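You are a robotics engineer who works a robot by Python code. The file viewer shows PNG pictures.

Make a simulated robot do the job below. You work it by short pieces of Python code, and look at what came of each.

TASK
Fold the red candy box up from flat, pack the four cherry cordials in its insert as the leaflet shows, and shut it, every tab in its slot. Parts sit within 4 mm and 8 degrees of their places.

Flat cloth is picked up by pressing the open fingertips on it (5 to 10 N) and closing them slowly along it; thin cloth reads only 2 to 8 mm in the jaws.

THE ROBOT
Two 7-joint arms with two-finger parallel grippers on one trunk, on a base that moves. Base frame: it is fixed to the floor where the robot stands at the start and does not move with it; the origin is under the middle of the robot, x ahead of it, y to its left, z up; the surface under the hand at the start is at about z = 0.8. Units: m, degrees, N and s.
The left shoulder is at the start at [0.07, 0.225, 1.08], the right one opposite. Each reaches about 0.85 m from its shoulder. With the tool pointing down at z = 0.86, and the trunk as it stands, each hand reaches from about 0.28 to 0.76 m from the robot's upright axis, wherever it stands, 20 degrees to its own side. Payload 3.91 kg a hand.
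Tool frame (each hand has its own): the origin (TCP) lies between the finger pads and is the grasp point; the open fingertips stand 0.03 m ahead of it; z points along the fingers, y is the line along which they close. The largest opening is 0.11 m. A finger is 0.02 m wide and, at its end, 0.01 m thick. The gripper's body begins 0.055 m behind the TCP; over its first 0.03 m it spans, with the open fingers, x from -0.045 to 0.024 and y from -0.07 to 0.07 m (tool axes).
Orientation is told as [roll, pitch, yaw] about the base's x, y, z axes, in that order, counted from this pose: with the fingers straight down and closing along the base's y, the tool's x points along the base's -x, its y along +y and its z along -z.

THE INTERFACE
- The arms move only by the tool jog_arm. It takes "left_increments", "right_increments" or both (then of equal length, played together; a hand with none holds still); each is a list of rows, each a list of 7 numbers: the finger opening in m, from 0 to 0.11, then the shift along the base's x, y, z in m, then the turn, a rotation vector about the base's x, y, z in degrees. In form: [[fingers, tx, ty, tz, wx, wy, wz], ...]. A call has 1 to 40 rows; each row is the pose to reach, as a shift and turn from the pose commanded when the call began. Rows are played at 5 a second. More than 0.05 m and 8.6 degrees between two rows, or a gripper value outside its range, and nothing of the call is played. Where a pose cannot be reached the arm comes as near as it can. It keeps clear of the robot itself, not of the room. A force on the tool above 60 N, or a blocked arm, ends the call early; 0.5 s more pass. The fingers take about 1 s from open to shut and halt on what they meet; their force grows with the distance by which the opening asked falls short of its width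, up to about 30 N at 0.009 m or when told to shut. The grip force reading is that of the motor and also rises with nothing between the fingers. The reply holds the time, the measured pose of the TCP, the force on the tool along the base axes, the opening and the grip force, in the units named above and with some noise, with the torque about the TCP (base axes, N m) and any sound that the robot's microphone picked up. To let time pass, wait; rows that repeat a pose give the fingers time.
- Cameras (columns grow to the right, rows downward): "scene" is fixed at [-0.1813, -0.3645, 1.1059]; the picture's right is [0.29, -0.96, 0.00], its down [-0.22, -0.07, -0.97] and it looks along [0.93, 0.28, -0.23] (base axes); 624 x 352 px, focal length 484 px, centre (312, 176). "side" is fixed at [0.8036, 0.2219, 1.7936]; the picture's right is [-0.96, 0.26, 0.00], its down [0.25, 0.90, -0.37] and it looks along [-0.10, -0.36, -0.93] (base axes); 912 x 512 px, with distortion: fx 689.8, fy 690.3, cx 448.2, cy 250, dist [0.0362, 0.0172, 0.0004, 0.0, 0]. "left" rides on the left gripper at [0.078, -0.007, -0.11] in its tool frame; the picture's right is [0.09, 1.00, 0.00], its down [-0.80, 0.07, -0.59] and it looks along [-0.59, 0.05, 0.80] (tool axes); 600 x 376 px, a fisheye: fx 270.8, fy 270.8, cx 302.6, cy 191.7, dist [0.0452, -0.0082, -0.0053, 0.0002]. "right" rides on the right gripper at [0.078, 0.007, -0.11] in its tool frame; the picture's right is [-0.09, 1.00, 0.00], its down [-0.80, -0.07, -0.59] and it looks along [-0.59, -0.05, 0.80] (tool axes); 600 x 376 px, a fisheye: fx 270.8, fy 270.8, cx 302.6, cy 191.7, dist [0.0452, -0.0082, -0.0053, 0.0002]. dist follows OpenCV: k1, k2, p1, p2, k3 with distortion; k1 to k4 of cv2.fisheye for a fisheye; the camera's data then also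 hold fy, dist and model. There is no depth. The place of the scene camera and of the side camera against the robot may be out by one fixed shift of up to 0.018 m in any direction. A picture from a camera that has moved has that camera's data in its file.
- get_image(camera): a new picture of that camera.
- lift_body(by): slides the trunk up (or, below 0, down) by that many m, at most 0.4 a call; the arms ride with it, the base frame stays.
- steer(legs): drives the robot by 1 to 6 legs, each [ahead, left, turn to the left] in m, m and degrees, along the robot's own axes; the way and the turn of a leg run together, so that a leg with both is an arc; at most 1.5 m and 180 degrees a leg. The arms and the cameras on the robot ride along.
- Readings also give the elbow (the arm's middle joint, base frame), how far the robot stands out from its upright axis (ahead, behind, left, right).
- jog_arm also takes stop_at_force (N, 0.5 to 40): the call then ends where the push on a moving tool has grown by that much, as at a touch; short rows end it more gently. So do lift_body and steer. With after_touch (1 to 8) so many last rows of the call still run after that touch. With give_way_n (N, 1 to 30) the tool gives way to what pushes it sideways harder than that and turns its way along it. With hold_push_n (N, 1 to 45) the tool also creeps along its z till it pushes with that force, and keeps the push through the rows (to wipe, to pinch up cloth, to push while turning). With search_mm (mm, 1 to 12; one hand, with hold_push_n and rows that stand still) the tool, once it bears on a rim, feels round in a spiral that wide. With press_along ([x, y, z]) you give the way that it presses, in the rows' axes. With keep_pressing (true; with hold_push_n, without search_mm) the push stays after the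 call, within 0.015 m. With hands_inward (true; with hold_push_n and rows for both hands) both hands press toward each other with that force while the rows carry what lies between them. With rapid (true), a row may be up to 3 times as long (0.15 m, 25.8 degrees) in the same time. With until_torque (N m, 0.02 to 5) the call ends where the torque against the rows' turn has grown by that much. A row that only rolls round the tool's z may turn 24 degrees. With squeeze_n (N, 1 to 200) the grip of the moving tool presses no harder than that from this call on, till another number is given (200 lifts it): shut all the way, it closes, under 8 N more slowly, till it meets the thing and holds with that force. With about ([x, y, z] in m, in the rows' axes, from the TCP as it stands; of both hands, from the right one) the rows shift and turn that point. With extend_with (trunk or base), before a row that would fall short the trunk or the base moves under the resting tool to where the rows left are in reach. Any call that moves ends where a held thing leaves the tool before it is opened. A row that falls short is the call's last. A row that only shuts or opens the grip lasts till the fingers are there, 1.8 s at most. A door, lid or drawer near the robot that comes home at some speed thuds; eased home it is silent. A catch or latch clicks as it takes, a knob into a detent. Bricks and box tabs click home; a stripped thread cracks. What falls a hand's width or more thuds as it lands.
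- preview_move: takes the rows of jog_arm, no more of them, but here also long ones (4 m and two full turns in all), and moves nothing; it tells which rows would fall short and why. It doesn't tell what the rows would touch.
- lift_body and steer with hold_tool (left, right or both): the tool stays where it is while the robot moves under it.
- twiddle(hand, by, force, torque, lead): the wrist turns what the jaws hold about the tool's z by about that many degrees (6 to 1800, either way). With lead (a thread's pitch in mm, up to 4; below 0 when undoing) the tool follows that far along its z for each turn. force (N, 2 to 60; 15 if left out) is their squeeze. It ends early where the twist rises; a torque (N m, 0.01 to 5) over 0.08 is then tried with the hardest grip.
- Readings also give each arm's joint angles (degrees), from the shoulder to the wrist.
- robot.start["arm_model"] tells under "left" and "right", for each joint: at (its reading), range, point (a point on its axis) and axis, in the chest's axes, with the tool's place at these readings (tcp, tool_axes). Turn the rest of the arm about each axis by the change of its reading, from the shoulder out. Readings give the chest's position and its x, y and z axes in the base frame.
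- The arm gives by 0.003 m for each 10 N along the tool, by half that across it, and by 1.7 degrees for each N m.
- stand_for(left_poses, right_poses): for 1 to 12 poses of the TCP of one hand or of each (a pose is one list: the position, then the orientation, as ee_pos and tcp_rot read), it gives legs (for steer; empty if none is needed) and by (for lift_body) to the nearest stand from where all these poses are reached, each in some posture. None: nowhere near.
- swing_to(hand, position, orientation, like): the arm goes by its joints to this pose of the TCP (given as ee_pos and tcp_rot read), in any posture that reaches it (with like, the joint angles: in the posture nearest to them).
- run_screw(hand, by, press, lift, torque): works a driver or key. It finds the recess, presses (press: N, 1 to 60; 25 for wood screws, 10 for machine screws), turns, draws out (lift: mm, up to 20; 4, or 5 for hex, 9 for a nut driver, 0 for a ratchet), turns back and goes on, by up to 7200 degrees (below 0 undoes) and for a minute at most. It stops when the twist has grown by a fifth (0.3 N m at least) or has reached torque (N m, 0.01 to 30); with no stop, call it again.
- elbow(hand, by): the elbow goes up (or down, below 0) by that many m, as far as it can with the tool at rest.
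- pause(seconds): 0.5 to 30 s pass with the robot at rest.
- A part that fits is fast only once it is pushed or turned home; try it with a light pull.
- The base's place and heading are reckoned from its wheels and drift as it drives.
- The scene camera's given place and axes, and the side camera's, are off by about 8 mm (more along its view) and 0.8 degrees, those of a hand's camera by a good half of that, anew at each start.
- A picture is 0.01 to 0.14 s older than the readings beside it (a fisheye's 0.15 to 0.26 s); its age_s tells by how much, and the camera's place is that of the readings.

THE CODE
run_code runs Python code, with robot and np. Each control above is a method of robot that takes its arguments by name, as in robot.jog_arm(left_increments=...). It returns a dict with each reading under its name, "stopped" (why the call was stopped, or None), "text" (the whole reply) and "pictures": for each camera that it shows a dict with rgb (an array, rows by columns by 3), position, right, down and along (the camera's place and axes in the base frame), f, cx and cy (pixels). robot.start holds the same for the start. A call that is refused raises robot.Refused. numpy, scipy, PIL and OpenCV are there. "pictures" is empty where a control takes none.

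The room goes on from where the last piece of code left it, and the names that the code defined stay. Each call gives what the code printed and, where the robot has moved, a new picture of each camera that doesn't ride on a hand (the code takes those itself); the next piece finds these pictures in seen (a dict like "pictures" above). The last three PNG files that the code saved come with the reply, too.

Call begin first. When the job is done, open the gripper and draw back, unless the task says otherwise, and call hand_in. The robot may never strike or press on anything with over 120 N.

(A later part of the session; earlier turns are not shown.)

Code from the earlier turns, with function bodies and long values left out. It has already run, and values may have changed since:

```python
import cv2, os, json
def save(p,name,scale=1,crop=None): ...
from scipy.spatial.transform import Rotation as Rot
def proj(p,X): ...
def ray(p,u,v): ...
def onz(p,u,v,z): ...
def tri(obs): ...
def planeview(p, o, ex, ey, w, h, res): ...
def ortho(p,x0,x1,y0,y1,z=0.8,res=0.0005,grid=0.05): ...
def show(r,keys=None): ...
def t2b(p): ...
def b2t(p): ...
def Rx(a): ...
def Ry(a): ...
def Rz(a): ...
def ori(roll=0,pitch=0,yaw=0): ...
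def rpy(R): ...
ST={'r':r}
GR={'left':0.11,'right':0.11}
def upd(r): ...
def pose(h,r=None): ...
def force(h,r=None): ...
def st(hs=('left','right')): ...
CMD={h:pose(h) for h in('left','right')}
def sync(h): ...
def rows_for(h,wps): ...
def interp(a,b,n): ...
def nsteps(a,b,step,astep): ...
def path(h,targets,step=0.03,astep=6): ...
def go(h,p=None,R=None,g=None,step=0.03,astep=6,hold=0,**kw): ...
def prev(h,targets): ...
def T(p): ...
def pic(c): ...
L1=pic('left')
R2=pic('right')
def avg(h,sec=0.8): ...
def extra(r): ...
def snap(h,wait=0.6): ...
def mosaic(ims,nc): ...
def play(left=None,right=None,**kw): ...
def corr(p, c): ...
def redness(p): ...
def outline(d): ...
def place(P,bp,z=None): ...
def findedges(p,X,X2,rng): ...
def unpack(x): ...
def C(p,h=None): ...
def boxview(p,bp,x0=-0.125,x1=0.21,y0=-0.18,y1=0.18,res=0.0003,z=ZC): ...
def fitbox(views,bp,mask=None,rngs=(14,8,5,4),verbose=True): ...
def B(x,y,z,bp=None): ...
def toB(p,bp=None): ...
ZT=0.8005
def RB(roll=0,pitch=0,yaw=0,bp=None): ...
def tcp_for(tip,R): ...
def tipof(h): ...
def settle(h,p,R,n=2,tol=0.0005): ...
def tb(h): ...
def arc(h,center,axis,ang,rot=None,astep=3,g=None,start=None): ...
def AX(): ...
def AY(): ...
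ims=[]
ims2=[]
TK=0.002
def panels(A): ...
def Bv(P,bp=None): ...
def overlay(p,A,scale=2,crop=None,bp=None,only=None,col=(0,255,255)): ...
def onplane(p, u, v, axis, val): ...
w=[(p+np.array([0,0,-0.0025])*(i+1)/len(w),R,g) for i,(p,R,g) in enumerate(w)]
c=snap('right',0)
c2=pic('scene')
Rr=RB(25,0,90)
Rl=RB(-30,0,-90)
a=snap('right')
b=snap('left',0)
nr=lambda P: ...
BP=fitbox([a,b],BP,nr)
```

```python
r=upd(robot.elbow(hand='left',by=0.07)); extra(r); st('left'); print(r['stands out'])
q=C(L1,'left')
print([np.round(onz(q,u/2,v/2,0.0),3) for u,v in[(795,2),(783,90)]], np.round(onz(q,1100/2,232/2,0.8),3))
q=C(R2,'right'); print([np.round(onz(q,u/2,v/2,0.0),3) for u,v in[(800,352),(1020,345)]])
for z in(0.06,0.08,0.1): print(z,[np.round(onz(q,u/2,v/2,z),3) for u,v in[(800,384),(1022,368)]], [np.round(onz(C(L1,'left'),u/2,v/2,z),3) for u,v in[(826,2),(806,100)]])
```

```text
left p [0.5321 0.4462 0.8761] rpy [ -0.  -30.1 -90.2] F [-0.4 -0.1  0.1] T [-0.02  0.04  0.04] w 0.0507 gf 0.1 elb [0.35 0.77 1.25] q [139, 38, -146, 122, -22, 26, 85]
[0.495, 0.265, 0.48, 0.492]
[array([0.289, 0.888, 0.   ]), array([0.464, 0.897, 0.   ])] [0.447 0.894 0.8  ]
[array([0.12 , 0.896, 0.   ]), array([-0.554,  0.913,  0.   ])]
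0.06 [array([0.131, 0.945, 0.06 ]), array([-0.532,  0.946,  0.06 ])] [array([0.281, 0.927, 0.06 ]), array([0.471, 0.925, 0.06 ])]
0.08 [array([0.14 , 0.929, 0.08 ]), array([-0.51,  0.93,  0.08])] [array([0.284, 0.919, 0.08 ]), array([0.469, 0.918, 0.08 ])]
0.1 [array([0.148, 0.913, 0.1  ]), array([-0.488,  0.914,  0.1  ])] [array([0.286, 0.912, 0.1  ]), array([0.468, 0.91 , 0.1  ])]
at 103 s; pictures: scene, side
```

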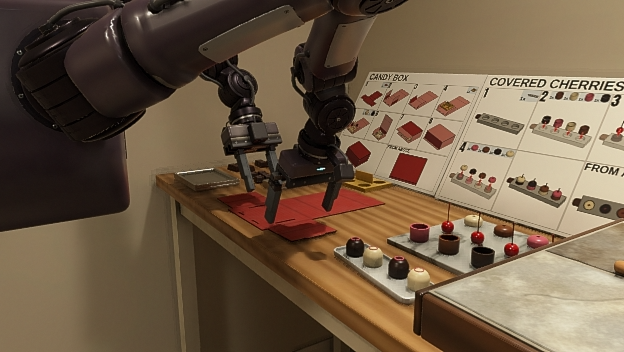

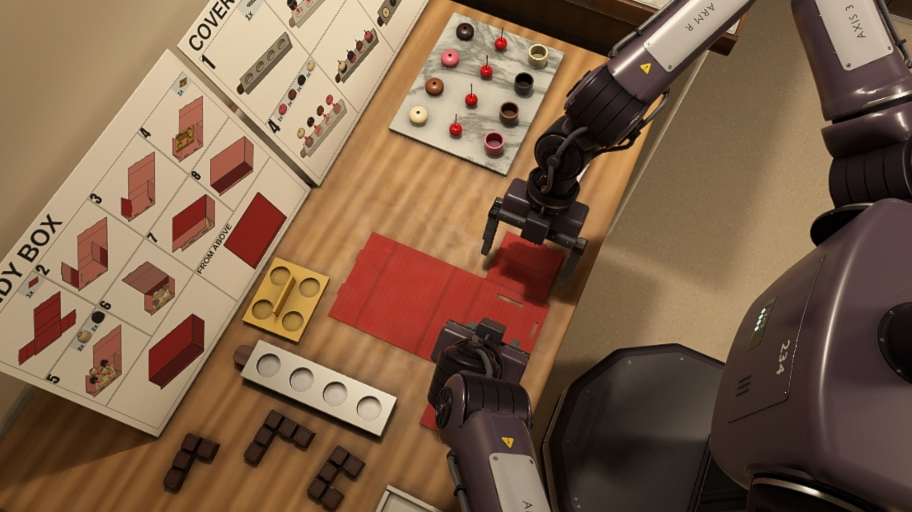

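```python
def tb(h):
    p,R=pose(h); Rb=Rz(-np.degrees(BP[2])); z=Rb@R[:,2]
    print(h,'tip',np.round(toB(tipof(h))*1000,1),'roll %.1f pitch %.1f'%(np.degrees(np.arctan2(z[1],-z[2])),np.degrees(np.arctan2(-z[0],-z[2]))),'F',np.round(Rb@force(h),1),'T',np.round(Rb@b2t(ST['r'][h+'_torque']),2),'w',ST['r'][h+'_grip_width'],'gf',ST['r'][h+'_grasp_force'],'outL',ST['r']['stands out'][2])
def gt(h,xyz,R=None,g=None,**kw):
    R=CMD[h][1] if R is None else R
    return go(h,tcp_for(B(*xyz),R),R,g,**kw)
def rel(h,d,**kw): return go(h,CMD[h][0]+Rz(np.degrees(BP[2]))@np.asarray(d,float),**kw)
def wait(s=0.6): return upd(robot.pause(seconds=s))
sync('left'); Rl=RB(-30,0,-90)
gt('left',(-0.047,0.02,0.016),Rl,step=0.012)
gt('left',(-0.047,0.02,0.0),Rl,step=0.0015,stop_at_force=3); wait(); tb('left')
rel('left',(0,0,-0.003),step=0.001); wait(); tb('left')
Rr=RB(20,0,90)
gt('right',(-0.0468,-0.102,0.014),Rr,step=0.01); settle('right',*CMD['right']); tb('right')
gt('right',(-0.0468,-0.102,-0.002),Rr,step=0.0015,stop_at_force=2.5); wait(); tb('right')
go('right',g=0.08,hold=5,squeeze_n=16); a=snap('right'); tb('right'); tb('left')
save(overlay(a,{'r1':3},2,(0,0,600,240)),'r.png')
```

```text
STOPPED: stopped in row 8 (left hand): the force on the tool changed by as much as was asked; the commanded pose now li
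left tip [-47.3  19.6   7.2] roll -30.1 pitch -0.0 F [0.5 0.6 0.8] T [-0.01  0.02 -0.02] w 0.0507 gf 0.0 outL 0.506
left tip [-47.3  19.9   6.7] roll -30.2 pitch -0.2 F [-0.9  1.5  6.2] T [ 0.01  0.05 -0.02] w 0.0507 gf 0.1 outL 0.512
right tip [ -47.3 -100.9   13.5] roll 20.0 pitch -0.3 F [0.1 0.1 0.2] T [-0.02 -0.01  0.01] w 0.1099 gf 0.1 outL 0.513
STOPPED: stopped in row 9 (right hand): the force on the tool changed by as much as was asked; the commanded pose now l
right tip [ -46.3 -100.9    3.9] roll 20.0 pitch -0.3 F [0.1 0.1 0.4] T [-0.02 -0.06 -0.01] w 0.1099 gf 0.1 outL 0.512
right tip [ -46.  -101.1    3.5] roll 19.9 pitch -0.2 F [-0.1  0.4 -0.5] T [ 0.   -0.04 -0.01] w 0.0931 gf 14.0 outL 0.513
left tip [-46.7  20.1   7.1] roll -30.1 pitch -0.0 F [ 0.3 -0.2  2.7] T [-0.02 -0.01  0.01] w 0.0504 gf 0.0 outL 0.513
at 117 s; pictures: scene, side, r.png
```

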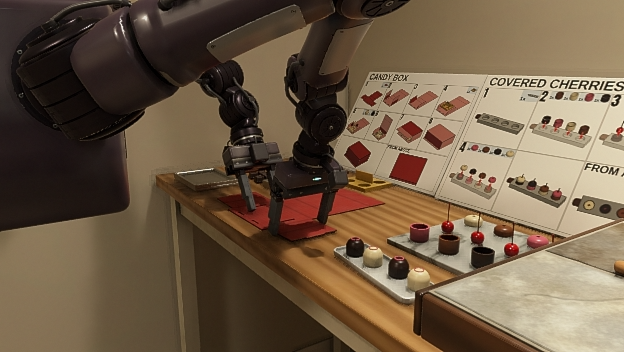

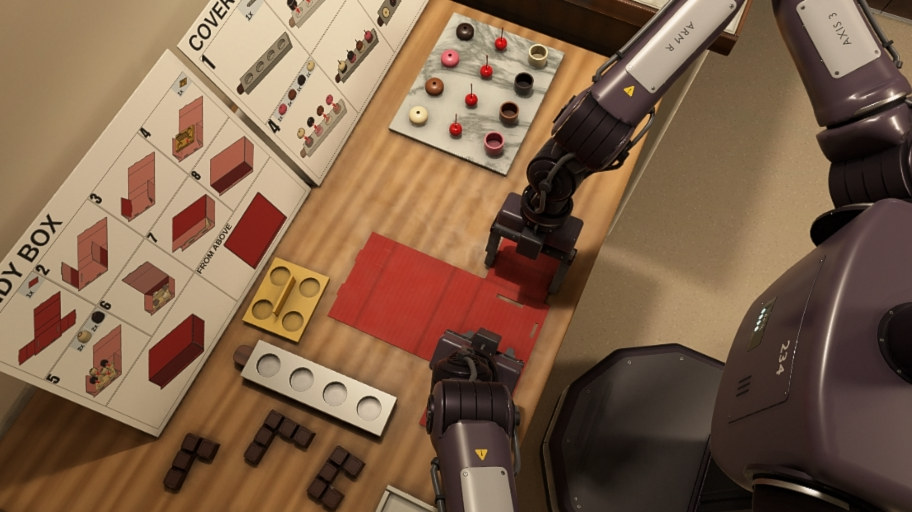

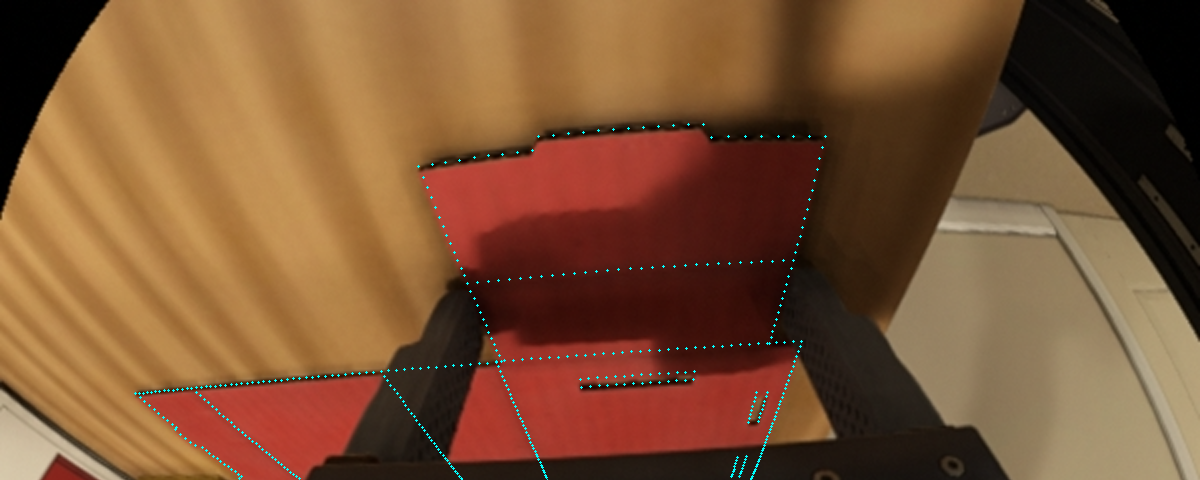

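```python
def press(h,n=10,rows=6):
    r=upd(robot.jog_arm(**{h+'_increments':[[GR[h],0,0,0,0,0,0]]*rows},hold_push_n=n,keep_pressing=True,press_along=[0,0,-1])); extra(r); sync(h); return r
def arc2(h,center,axis,piv,ang,rot,astep=2.5):
    # piv: world point riding on the hand; goes round center by ang, while hand turns by rot
    p0,Ra=CMD[h]; loc=Ra.T@(piv-p0); n=max(1,int(np.ceil(max(abs(ang),abs(rot))/astep))); out=[]
    for k in range(1,n+1):
        Q=Rot.from_rotvec(axis*np.radians(ang*k/n)).as_matrix(); Rn=Rot.from_rotvec(axis*np.radians(rot*k/n)).as_matrix()@Ra
        out.append((center+Q@(piv-center)-Rn@loc,Rn,GR[h]))
    return out
def setpiv(h,xyz):
    sync(h); p0,Ra=CMD[h]; PIV[h]=Ra.T@(B(*xyz)-p0)
def piv(h,meas=False):
    p0,Ra=pose(h) if meas else CMD[h]; return p0+Ra@PIV[h]
PIV={}
press('left',11); wait(1); tb('left')
setpiv('right',(-0.0468,-0.1075,0.0027))
ims=[]
for k in range(3):
    play(right=arc2('right',B(0,-0.0745,0.0015),AX(),piv('right'),-15,-7))
    a=snap('right'); tb('right'); tb('left'); b=snap('left',0); A={'r1':3+15*(k+1)}
    ims+=[overlay(a,A,2,(150,0,450,220),only=['r1','r2','base']),overlay(b,A,2,(150,0,450,220),only=['r1','r2','base'])]
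save(mosaic(ims,2),'r.png')
```

```text
left tip [-46.7  20.1   6.8] roll -30.3 pitch -0.2 F [ 0.2  1.1 11.4] T [-0.01  0.06 -0.02] w 0.0506 gf 0.0 outL 0.513
right tip [ -46.5 -101.5    9.8] roll 12.8 pitch -0.2 F [-0.5 -2.  -2.6] T [-0.11 -0.    0.01] w 0.0931 gf 14.1 outL 0.513
left tip [-46.7  20.1   7.1] roll -30.3 pitch -0.2 F [ 0.1  0.8 11.5] T [-0.05  0.05 -0.03] w 0.0506 gf 0.0 outL 0.513
right tip [-47.2 -97.4  17.5] roll 5.7 pitch -0.3 F [ 0.2 -6.  -2.9] T [-0.18  0.01  0.05] w 0.0931 gf 14.5 outL 0.513
left tip [-46.7  20.4   7.4] roll -30.2 pitch -0.0 F [-1.2  2.5 10.9] T [ 0.03  0.09 -0.05] w 0.0506 gf 0.1 outL 0.513
right tip [-46.8 -91.2  22.7] roll -1.4 pitch -0.2 F [ 0.2 -5.8 -2.4] T [-0.15 -0.06 -0.03] w 0.0931 gf 14.3 outL 0.513
left tip [-46.4  21.1   7.7] roll -30.2 pitch -0.0 F [ 0.   2.9 10. ] T [ 0.01  0.07 -0.05] w 0.0506 gf 0.1 outL 0.513
at 126 s; pictures: scene, side, r.png
```

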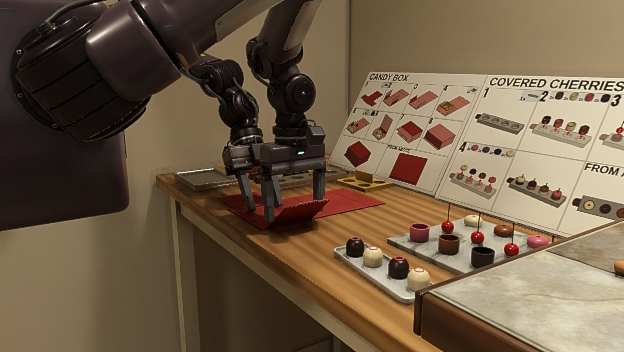

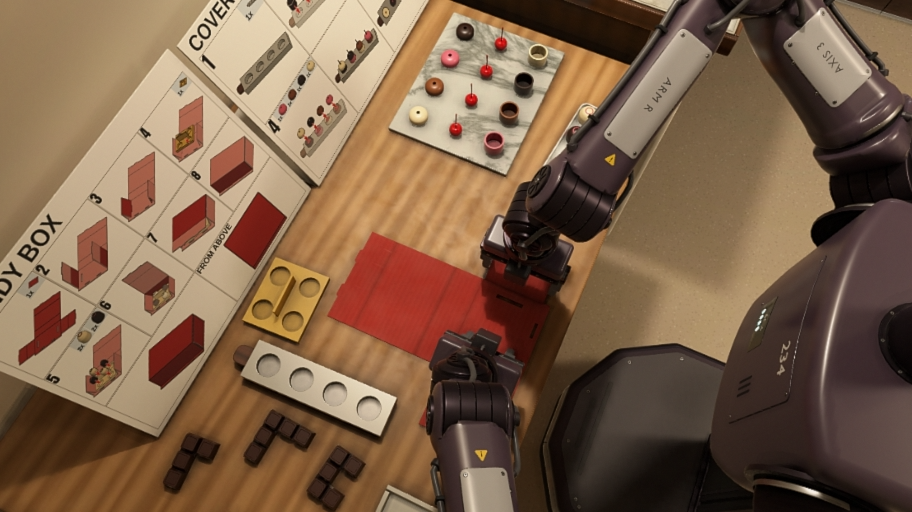

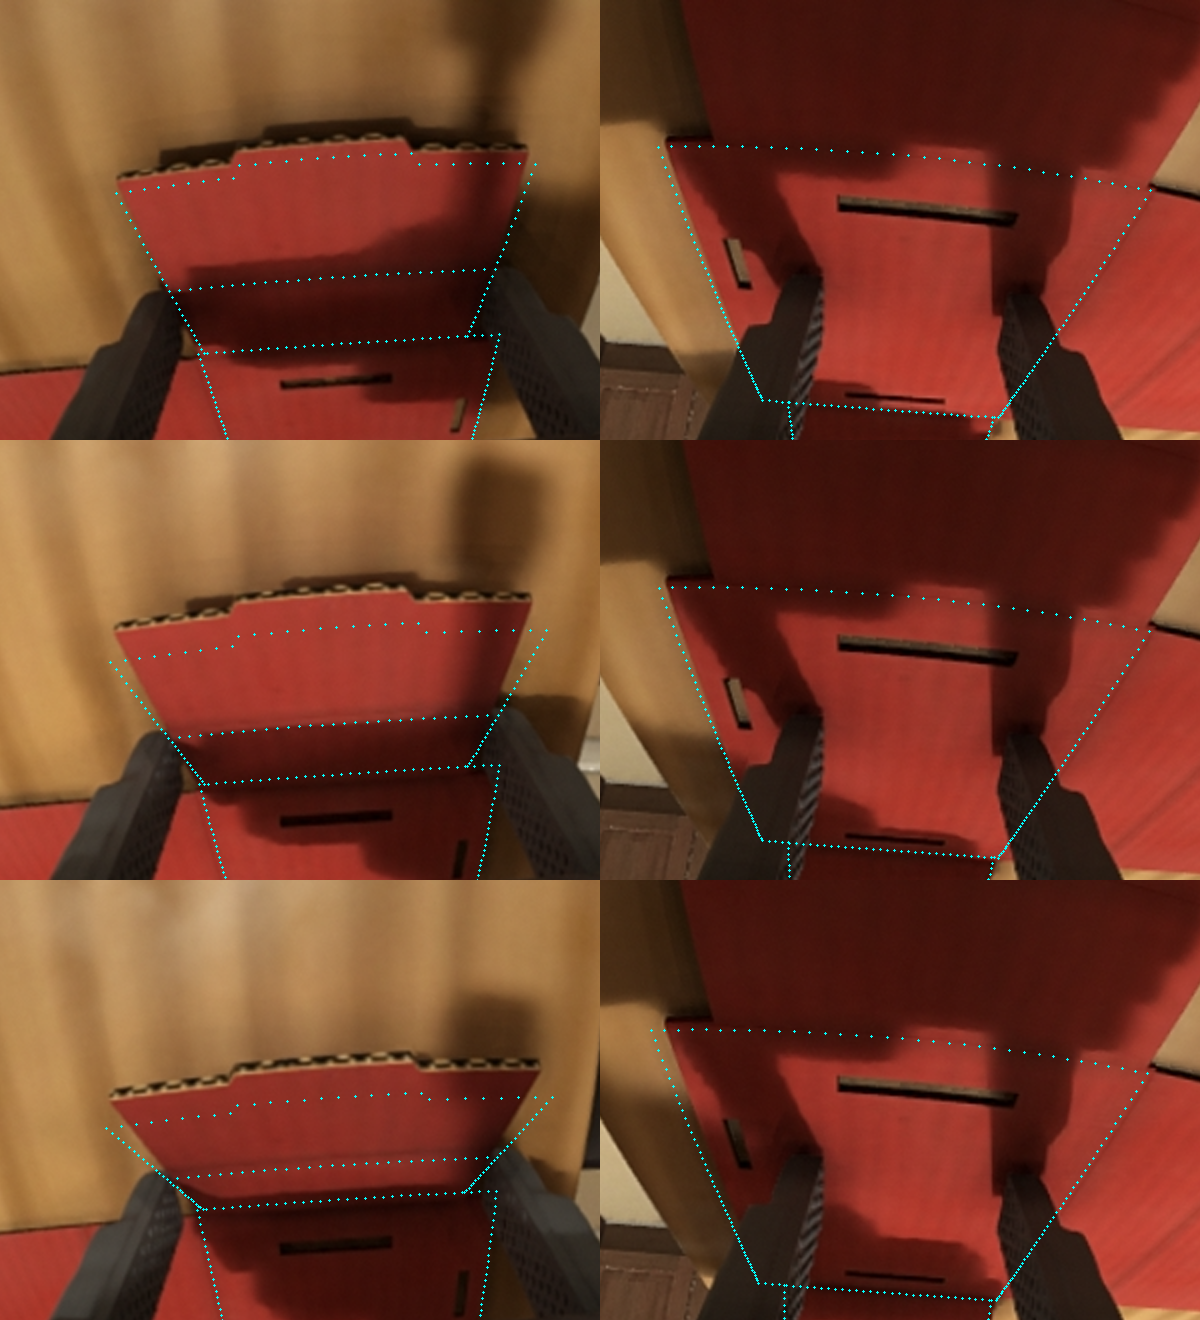

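```python
press('left',15); tb('left')
ims=[]; H=B(0,-0.073,0.002)
for k in range(3):
    play(right=arc2('right',H,AX(),piv('right'),-17,-4))
    a=snap('right'); tb('right'); tb('left'); b=snap('left',0); pv=toB(piv('right',True))-toB(H); A={'r1':np.degrees(np.arctan2(pv[2],-pv[1]))}; print(A,np.hypot(pv[1],pv[2]))
    ims+=[overlay(a,A,2,(150,0,450,220),only=['r1','r2','base']),overlay(b,A,2,(150,0,450,220),only=['r1','r2','base'])]
save(mosaic(ims,2),'r.png')
c2=pic('scene'); save(c2,'c.png',5,(190,130,420,260))
```

```text
left tip [-46.4  21.1   7.5] roll -30.2 pitch -0.0 F [-2.3  5.6 17.7] T [ 0.03  0.15 -0.06] w 0.0506 gf 0.0 outL 0.513
right tip [-47.  -83.9  29.3] roll -5.1 pitch -0.2 F [-0.9 -5.1 -0.8] T [-0.17 -0.05 -0.01] w 0.0931 gf 14.3 outL 0.513
left tip [-46.3  21.1   7.6] roll -30.2 pitch -0.0 F [-1.2  4.6 14.5] T [ 0.06  0.08 -0.08] w 0.0506 gf 0.1 outL 0.513
{'r1': np.float64(60.1152201634883)} 0.03385557125857795
right tip [-47.4 -74.6  32.2] roll -9.5 pitch -0.2 F [ 0.1 -3.8  0.9] T [-0.21 -0.08 -0.02] w 0.0931 gf 14.7 outL 0.513
left tip [-46.3  21.1   7.6] roll -30.2 pitch -0.0 F [-0.9  3.5 13.9] T [ 0.04  0.1  -0.09] w 0.0506 gf 0.0 outL 0.513
{'r1': np.float64(77.27742012472802)} 0.0335238266347091
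right tip [-47.  -63.5  34.2] roll -13.2 pitch -0.1 F [ 0.2 -4.6  3.1] T [-0.22 -0.03  0.01] w 0.0932 gf 14.1 outL 0.513
left tip [-46.3  21.1   7.6] roll -30.2 pitch -0.0 F [-1.1  3.4 13.9] T [ 0.    0.09 -0.09] w 0.0506 gf 0.0 outL 0.513
{'r1': np.float64(96.2521006335423)} 0.035263323076600045
at 135 s; pictures: scene, side, r.png, c.png
```

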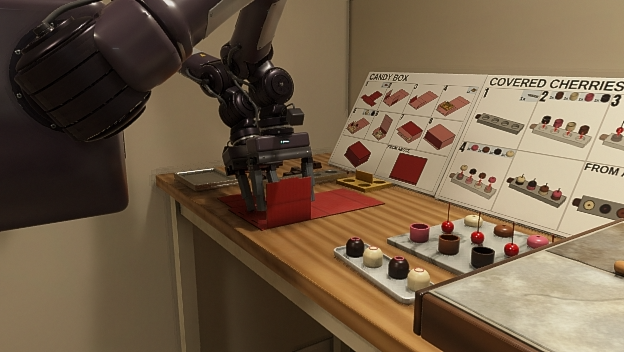

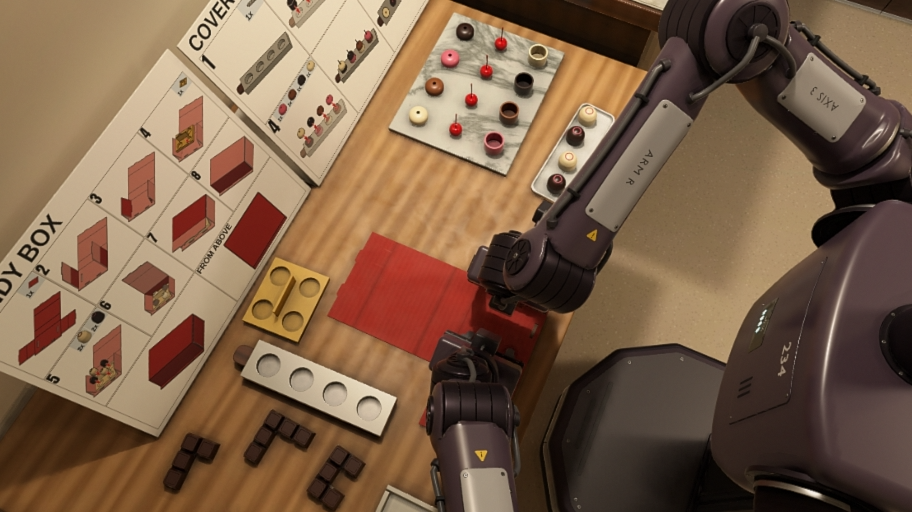

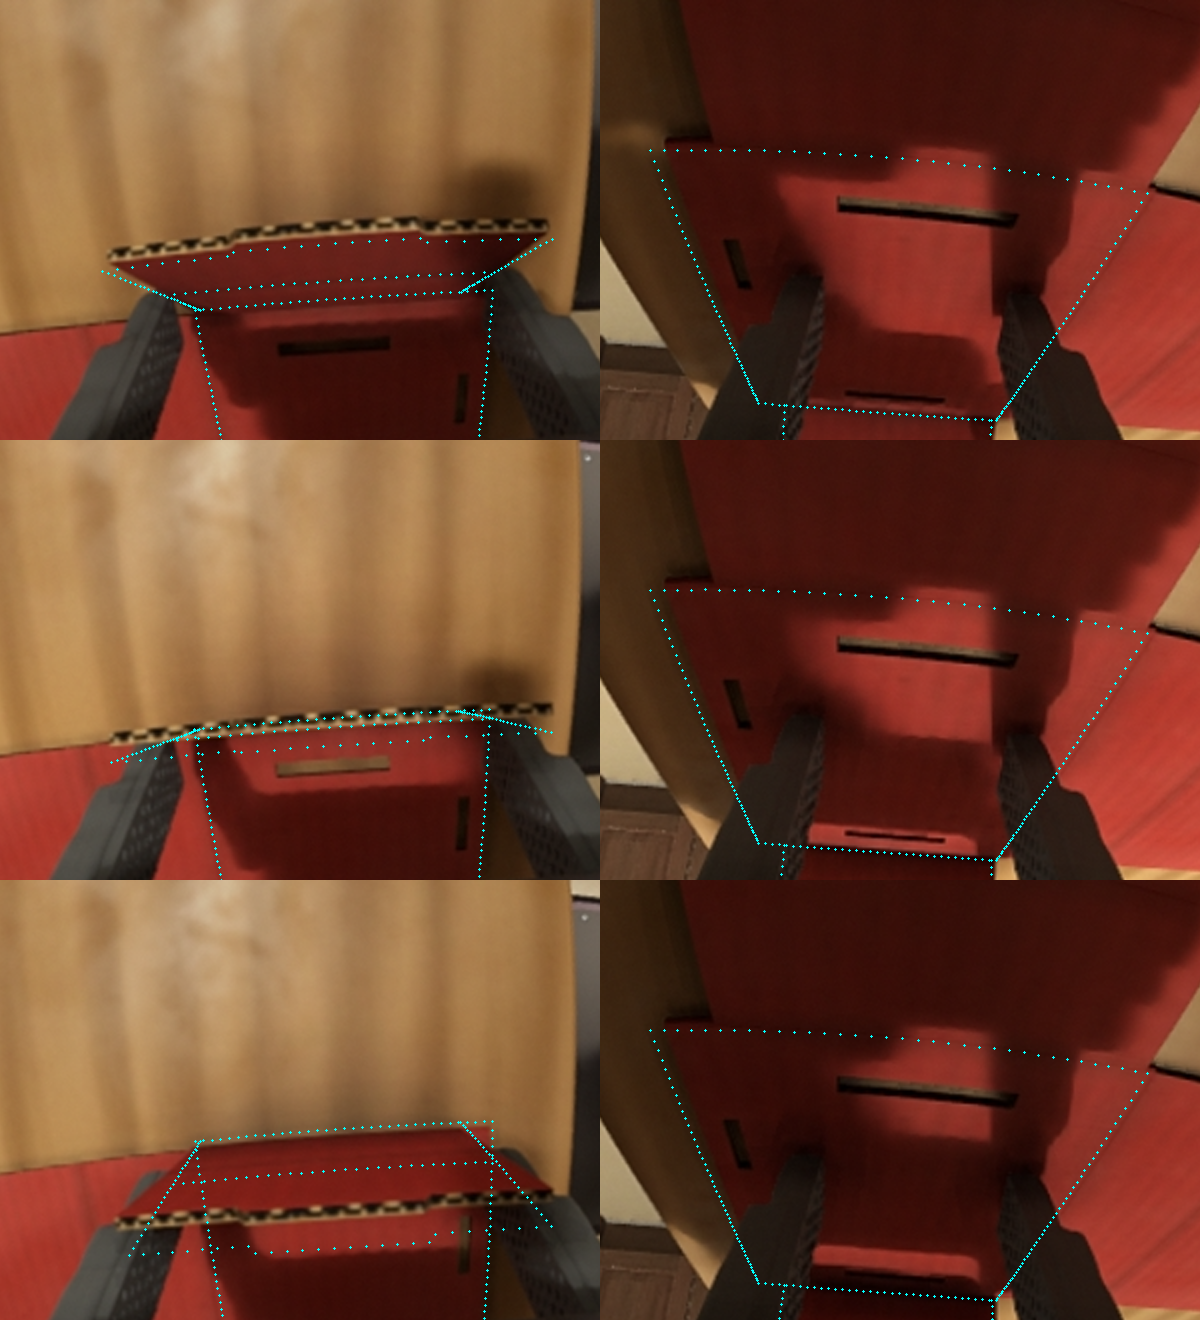

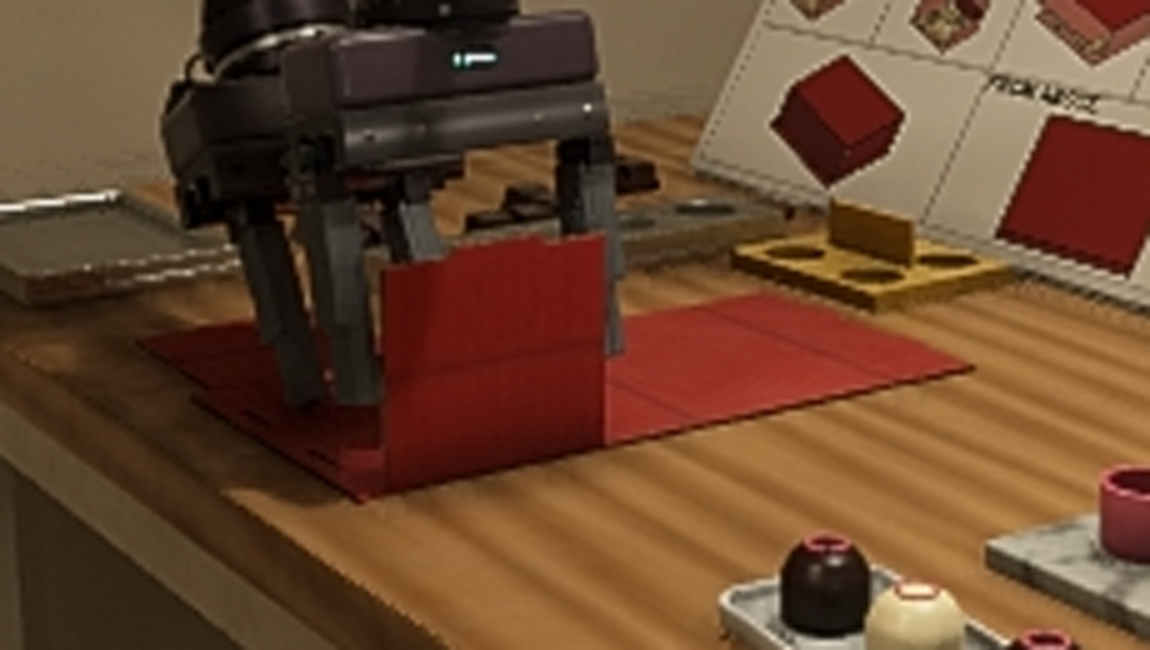

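```python
ims=[]
for k in range(2):
    play(right=arc2('right',H,AX(),piv('right'),-9,-1))
    a=snap('right'); tb('right'); pv=toB(piv('right',True))-toB(H); print(np.degrees(np.arctan2(pv[2],-pv[1])),np.hypot(pv[1],pv[2]))
ims.append(overlay(a,{'r1':108},2,(150,0,450,220),only=['r1','r2','base']))
play(right=arc2('right',H,AX(),piv('right'),20,10)); wait(); tb('right')
go('right',g=0.11,hold=4); a=snap('right',1.5)
ims.append(overlay(a,{'r1':85},2,(150,0,450,220),only=['r1','r2','base']))
save(mosaic(ims,2),'r.png')
c2=pic('scene'); save(c2,'c.png',5,(190,130,420,260))
```

```text
right tip [-46.9 -59.6  33.3] roll -14.1 pitch -0.2 F [-0.8 -3.3  3.5] T [-0.22  0.01  0.08] w 0.0932 gf 14.5 outL 0.513
102.8624013980087 0.03513398410849429
right tip [-45.6 -53.8  32.8] roll -15.2 pitch -0.2 F [-0.3 -2.6  6.5] T [-0.21  0.07  0.04] w 0.0932 gf 14.5 outL 0.514
111.95986027640981 0.036557555144916855
right tip [-46.  -62.8  36.4] roll -4.9 pitch -0.2 F [0.3 1.2 2.7] T [ 0.04 -0.08 -0.02] w 0.0931 gf 14.7 outL 0.514
at 144 s; pictures: scene, side, r.png, c.png
```

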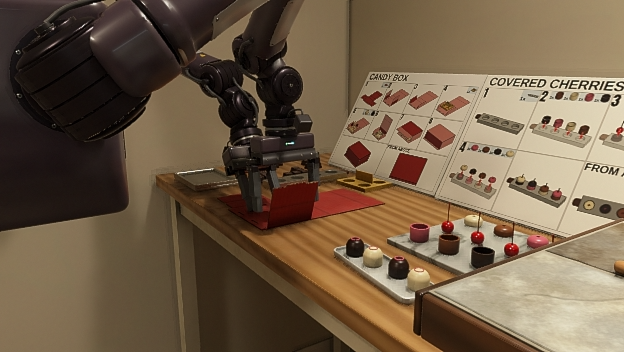

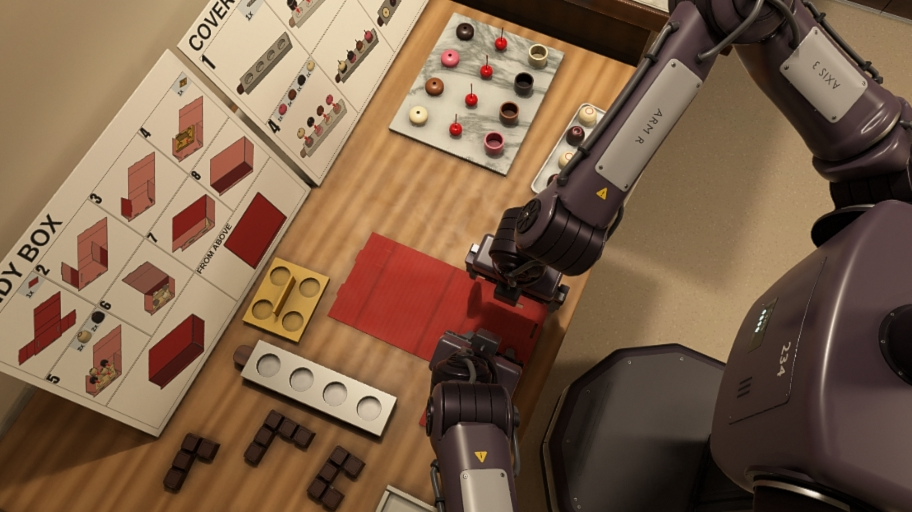

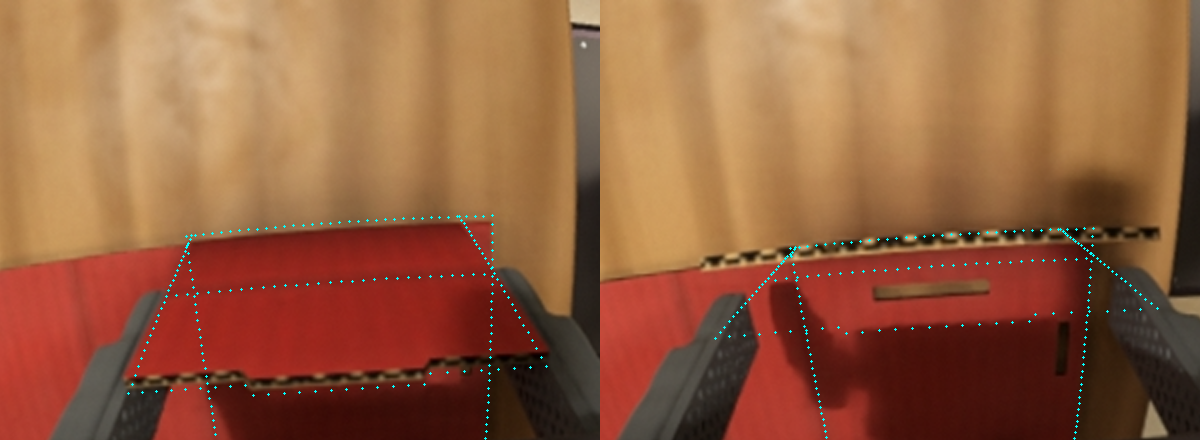

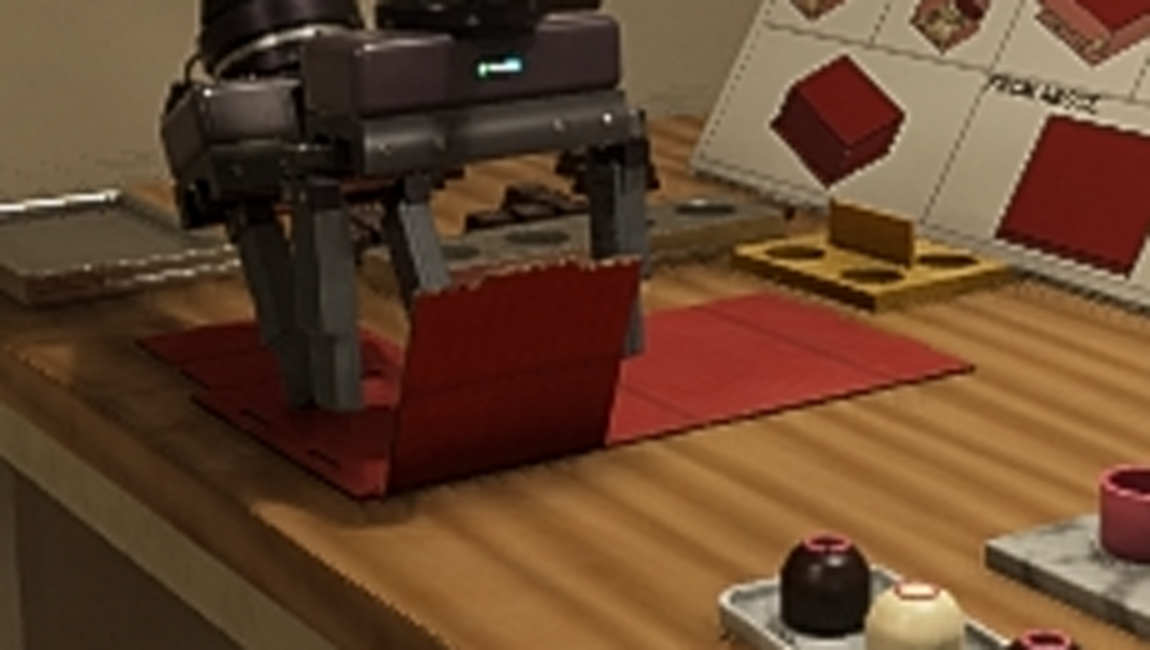

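```python
sync('left'); sync('right')
Rr=RB(10,0,90); Rl=RB(-10,0,-90)
play(right=path('right',[(tcp_for(B(-0.0468,-0.065,0.105),Rr),Rr,0.11)],step=0.02),left=path('left',[(CMD['left'][0]+[0,0,0.01],None),(tcp_for(B(-0.0468,0.07,0.10),Rl),Rl,0.11)],step=0.02))
r=upd(robot.steer(legs=[[0,-0.04,0]])); extra(r); sync('left'); sync('right'); print(b2t(r['robot x, y, heading'][:2]+[0]),r['robot x, y, heading'][2])
Rr=RB(18,0,90); Rl=RB(-20,0,-90)
play(left=path('left',[(tcp_for(B(-0.0468,0.102,0.035),Rl),Rl,0.11)],step=0.02),right=path('right',[(tcp_for(B(-0.047,-0.02,0.10),Rr),Rr,0.05)],step=0.02))
a=snap('right'); b=snap('left',0); st(); print(ST['r']['stands out'])
fitbox([a],BP,nr); BP=fitbox([b],BP,nr)
A={'r1':71}
save(np.vstack([overlay(a,A,2,(0,0,600,240)),overlay(b,A,2,(0,0,600,240))]),'r.png')
```

```text
[0.11140403 0.32492779 0.        ] -39.8
left p [0.5349 0.5276 0.8626] rpy [ -0.2 -20.2 -90.1] F [ 0.4  0.3 -0.2] T [ 0.01 -0.02  0.03] w 0.1102 gf 0.1 elb [0.31 0.81 1.16] q [125, 62, -126, 119, -62, 24, 58]
right p [0.5326 0.3855 0.9281] rpy [  0.1 -17.8  89.6] F [-0.6 -0.9  0.6] T [0.04 0.01 0.  ] w 0.0642 gf 0.0 elb [0.42 0.03 1.24] q [123, 17, -109, 106, -53, 27, 97]
[0.497, 0.265, 0.559, 0.358]
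box [0.5806 0.4135] -0.42 n 46 med 0.25
box [0.5806 0.4154] -0.74 n 29 med 0.1
at 149 s; pictures: scene, side, r.png
```

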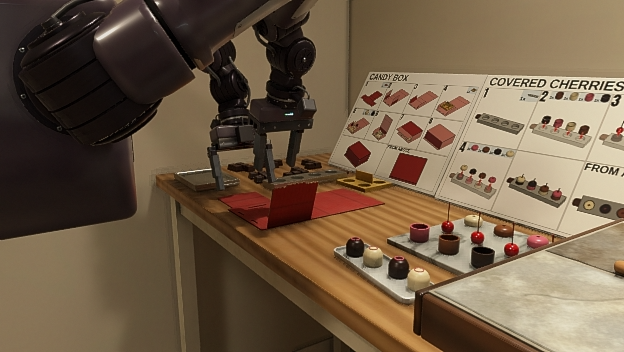

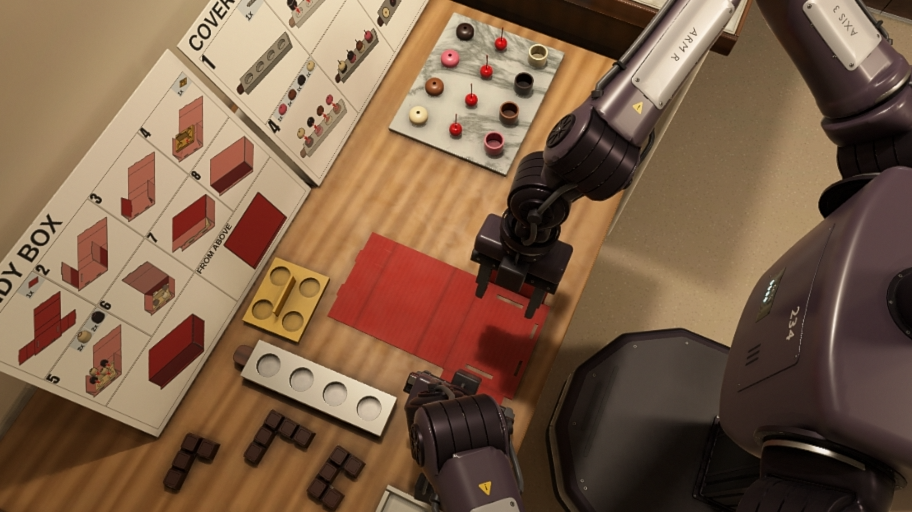

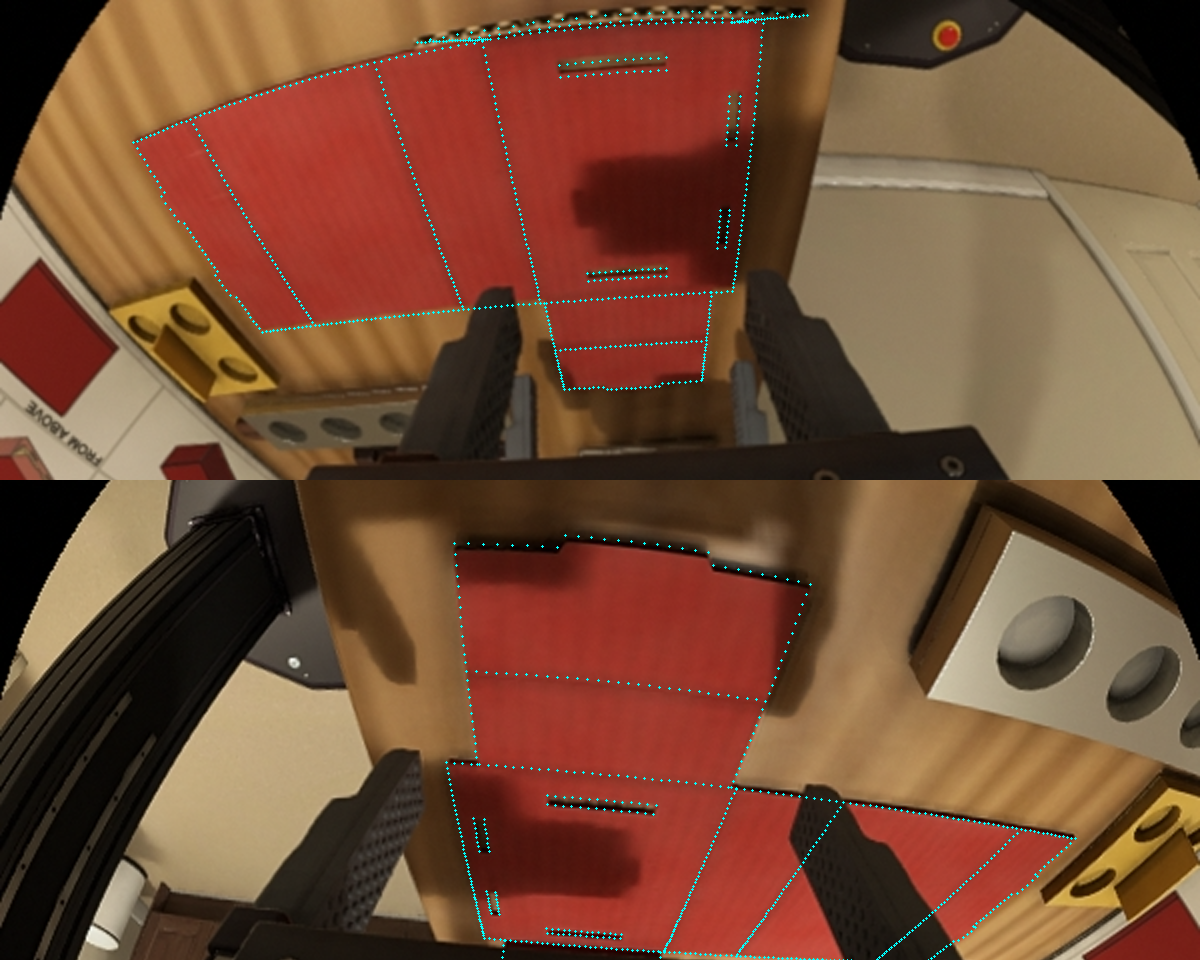

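```python
r=upd(robot.steer(legs=[[0,-0.02,0]],hold_tool='both')); extra(r); print(b2t(r['robot x, y, heading'][:2]+[0]),r['stands out'])
r=upd(robot.elbow(hand='left',by=0.06)); extra(r); print(r['stands out'])
b=snap('left'); BP=fitbox([b],BP,nr); sync('left'); sync('right')
Rr=RB(18,0,90); Rl=RB(-20,0,-90)
gt('right',(-0.047,-0.02,0.014),Rr,g=0.05,step=0.015)
gt('right',(-0.047,-0.02,0.0),Rr,step=0.0015,stop_at_force=3); press('right',15); tb('right')
gt('left',(-0.0468,0.102,0.014),Rl,step=0.01); settle('left',*CMD['left']); tb('left')
b=snap('left',0); BP=fitbox([b],BP,nr); 
gt('left',(-0.0468,0.102,-0.002),RB(-20,0,-90),step=0.0015,stop_at_force=2.5); wait(); tb('left')
go('left',g=0.08,hold=5,squeeze_n=16); b=snap('left'); tb('right'); tb('left')
save(overlay(b,A,2,(0,0,600,240)),'r.png')
```

```text
[0.11046118 0.30847176 0.        ] [0.497, 0.265, 0.566, 0.339]
[0.497, 0.265, 0.553, 0.339]
box [0.5806 0.4146] -0.71 n 28 med 0.07
STOPPED: stopped in row 9 (right hand): the force on the tool changed by as much as was asked; the commanded pose now l
right tip [-46.7 -20.1   5.5] roll 18.3 pitch 0.1 F [-2.1 -1.  14.2] T [-0.08  0.03  0.  ] w 0.0501 gf 0.0 outL 0.552
left tip [-46.3 102.4  13.7] roll -20.0 pitch -0.5 F [ 0.2  0.3 -0.2] T [-0.02  0.01 -0.01] w 0.1102 gf 0.1 outL 0.561
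box [0.5821 0.4128] -0.68 n 29 med 0.33
STOPPED: stopped in row 10 (left hand): the force on the tool changed by as much as was asked; the commanded pose now l
left tip [-46.7 103.1   3.9] roll -20.0 pitch -0.4 F [-0.5  0.5  0.3] T [-0.01  0.02 -0.01] w 0.1102 gf 0.0 outL 0.567
right tip [-47.5 -18.2   5.5] roll 18.1 pitch -0.1 F [ 0.6 -0.3 13.6] T [ 0.01  0.02 -0.17] w 0.0501 gf 0.1 outL 0.567
left tip [-47.1 103.    3.6] roll -20.2 pitch 0.0 F [-3.3 -0.2 -0.1] T [ 0.01 -0.04 -0.03] w 0.0929 gf 13.6 outL 0.567
at 167 s; pictures: scene, side, r.png
```

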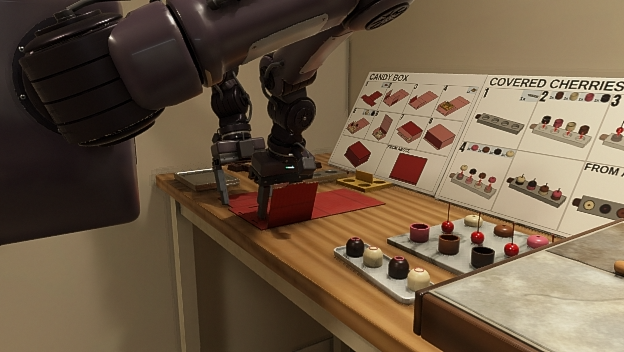

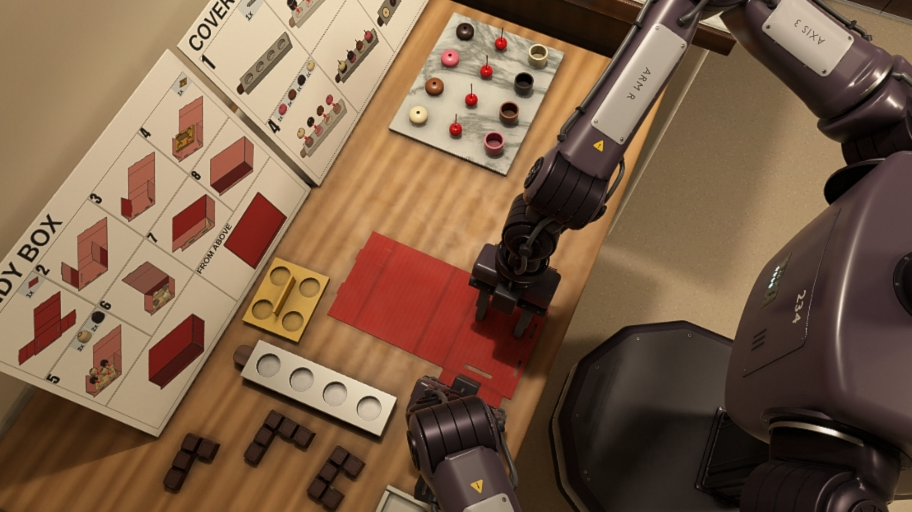

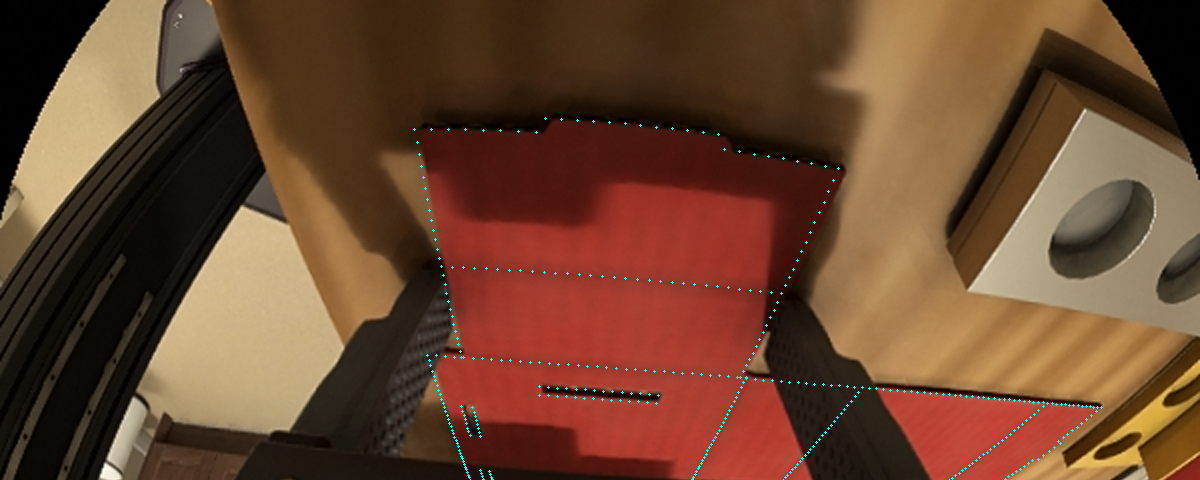

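```python
def FB(h): return Rz(-np.degrees(BP[2]))@force(h)
def stage(h,H,ang,rot,relax=0.0003,sec=0.6):
    r=play(**{h:arc2(h,H,AX(),piv(h),ang,rot)}); wait(sec)
    pv=toB(piv(h,True))-toB(H); rad=np.array([0,pv[1],pv[2]]); L_=np.linalg.norm(rad); rad/=L_; F=FB(h)
    s=1 if toB(H)[1]>0 else -1
    an=np.degrees(np.arctan2(pv[2],s*pv[1])); tan=np.cross([s,0,0],rad)
    print('  ang %.1f r %.1f Frad %.1f Ftan %.1f Fx %.1f'%(an,L_*1000,F@rad,F@tan,F[0]),end=' | '); tb(h)
    d=(rad*(F@rad)+np.array([F[0],0,0]))*relax
    if np.linalg.norm(d)>0.0004: rel(h,d)
    return an
setpiv('left',(-0.0468,0.110,0.001)); H=B(0,0.0745,0.002); ims=[]
for k,(an,ro) in enumerate([(15,7),(15,7),(16,6),(16,5),(16,3)]):
    g=stage('left',H,an,ro)
    if k in(1,4): ims+=[overlay(snap('left',0),{'l1':g},2,(150,0,450,220),only=['l1','l2','base']),overlay(snap('right',0),{'l1':g},2,(150,0,450,220),only=['l1','l2','base'])]
tb('right')
save(mosaic(ims,2),'r.png')
```

```text
ang 13.1 r 35.3 Frad -0.3 Ftan -3.5 Fx -1.0 | left tip [-46.9 101.7  11.8] roll -13.4 pitch -0.1 F [-1.   0.5 -3.5] T [ 0.05  0.07 -0.02] w 0.0929 gf 13.4 outL 0.553
  ang 24.8 r 35.3 Frad 1.5 Ftan -5.9 Fx -1.7 | left tip [-46.6  99.2  17.7] roll -5.9 pitch -0.1 F [-1.7  3.8 -4.7] T [ 0.14  0.03 -0.03] w 0.0929 gf 14.0 outL 0.532
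  ang 43.4 r 35.8 Frad -1.7 Ftan -3.7 Fx -0.3 | left tip [-47.8  93.1  26.7] roll -0.1 pitch 0.0 F [-0.3  1.3 -3.9] T [ 0.05 -0.07 -0.02] w 0.0929 gf 14.1 outL 0.508
  ang 59.9 r 34.3 Frad -1.8 Ftan -4.0 Fx -0.5 | left tip [-47.8  84.3  31.1] roll 4.8 pitch -0.0 F [-0.5  2.6 -3.6] T [ 0.08 -0.11 -0.03] w 0.0929 gf 13.7 outL 0.479
  ang 73.3 r 35.1 Frad -2.3 Ftan -3.5 Fx 0.3 | left tip [-47.4  77.2  34.7] roll 7.8 pitch -0.1 F [ 0.3  2.7 -3.2] T [ 0.14 -0.06  0.04] w 0.0928 gf 13.7 outL 0.456
right tip [-47.8 -18.9   5. ] roll 18.1 pitch -0.3 F [ 0.8 -2.  13.6] T [-0.06  0.07  0.03] w 0.0501 gf 0.0 outL 0.456
at 180 s; pictures: scene, side, r.png
```

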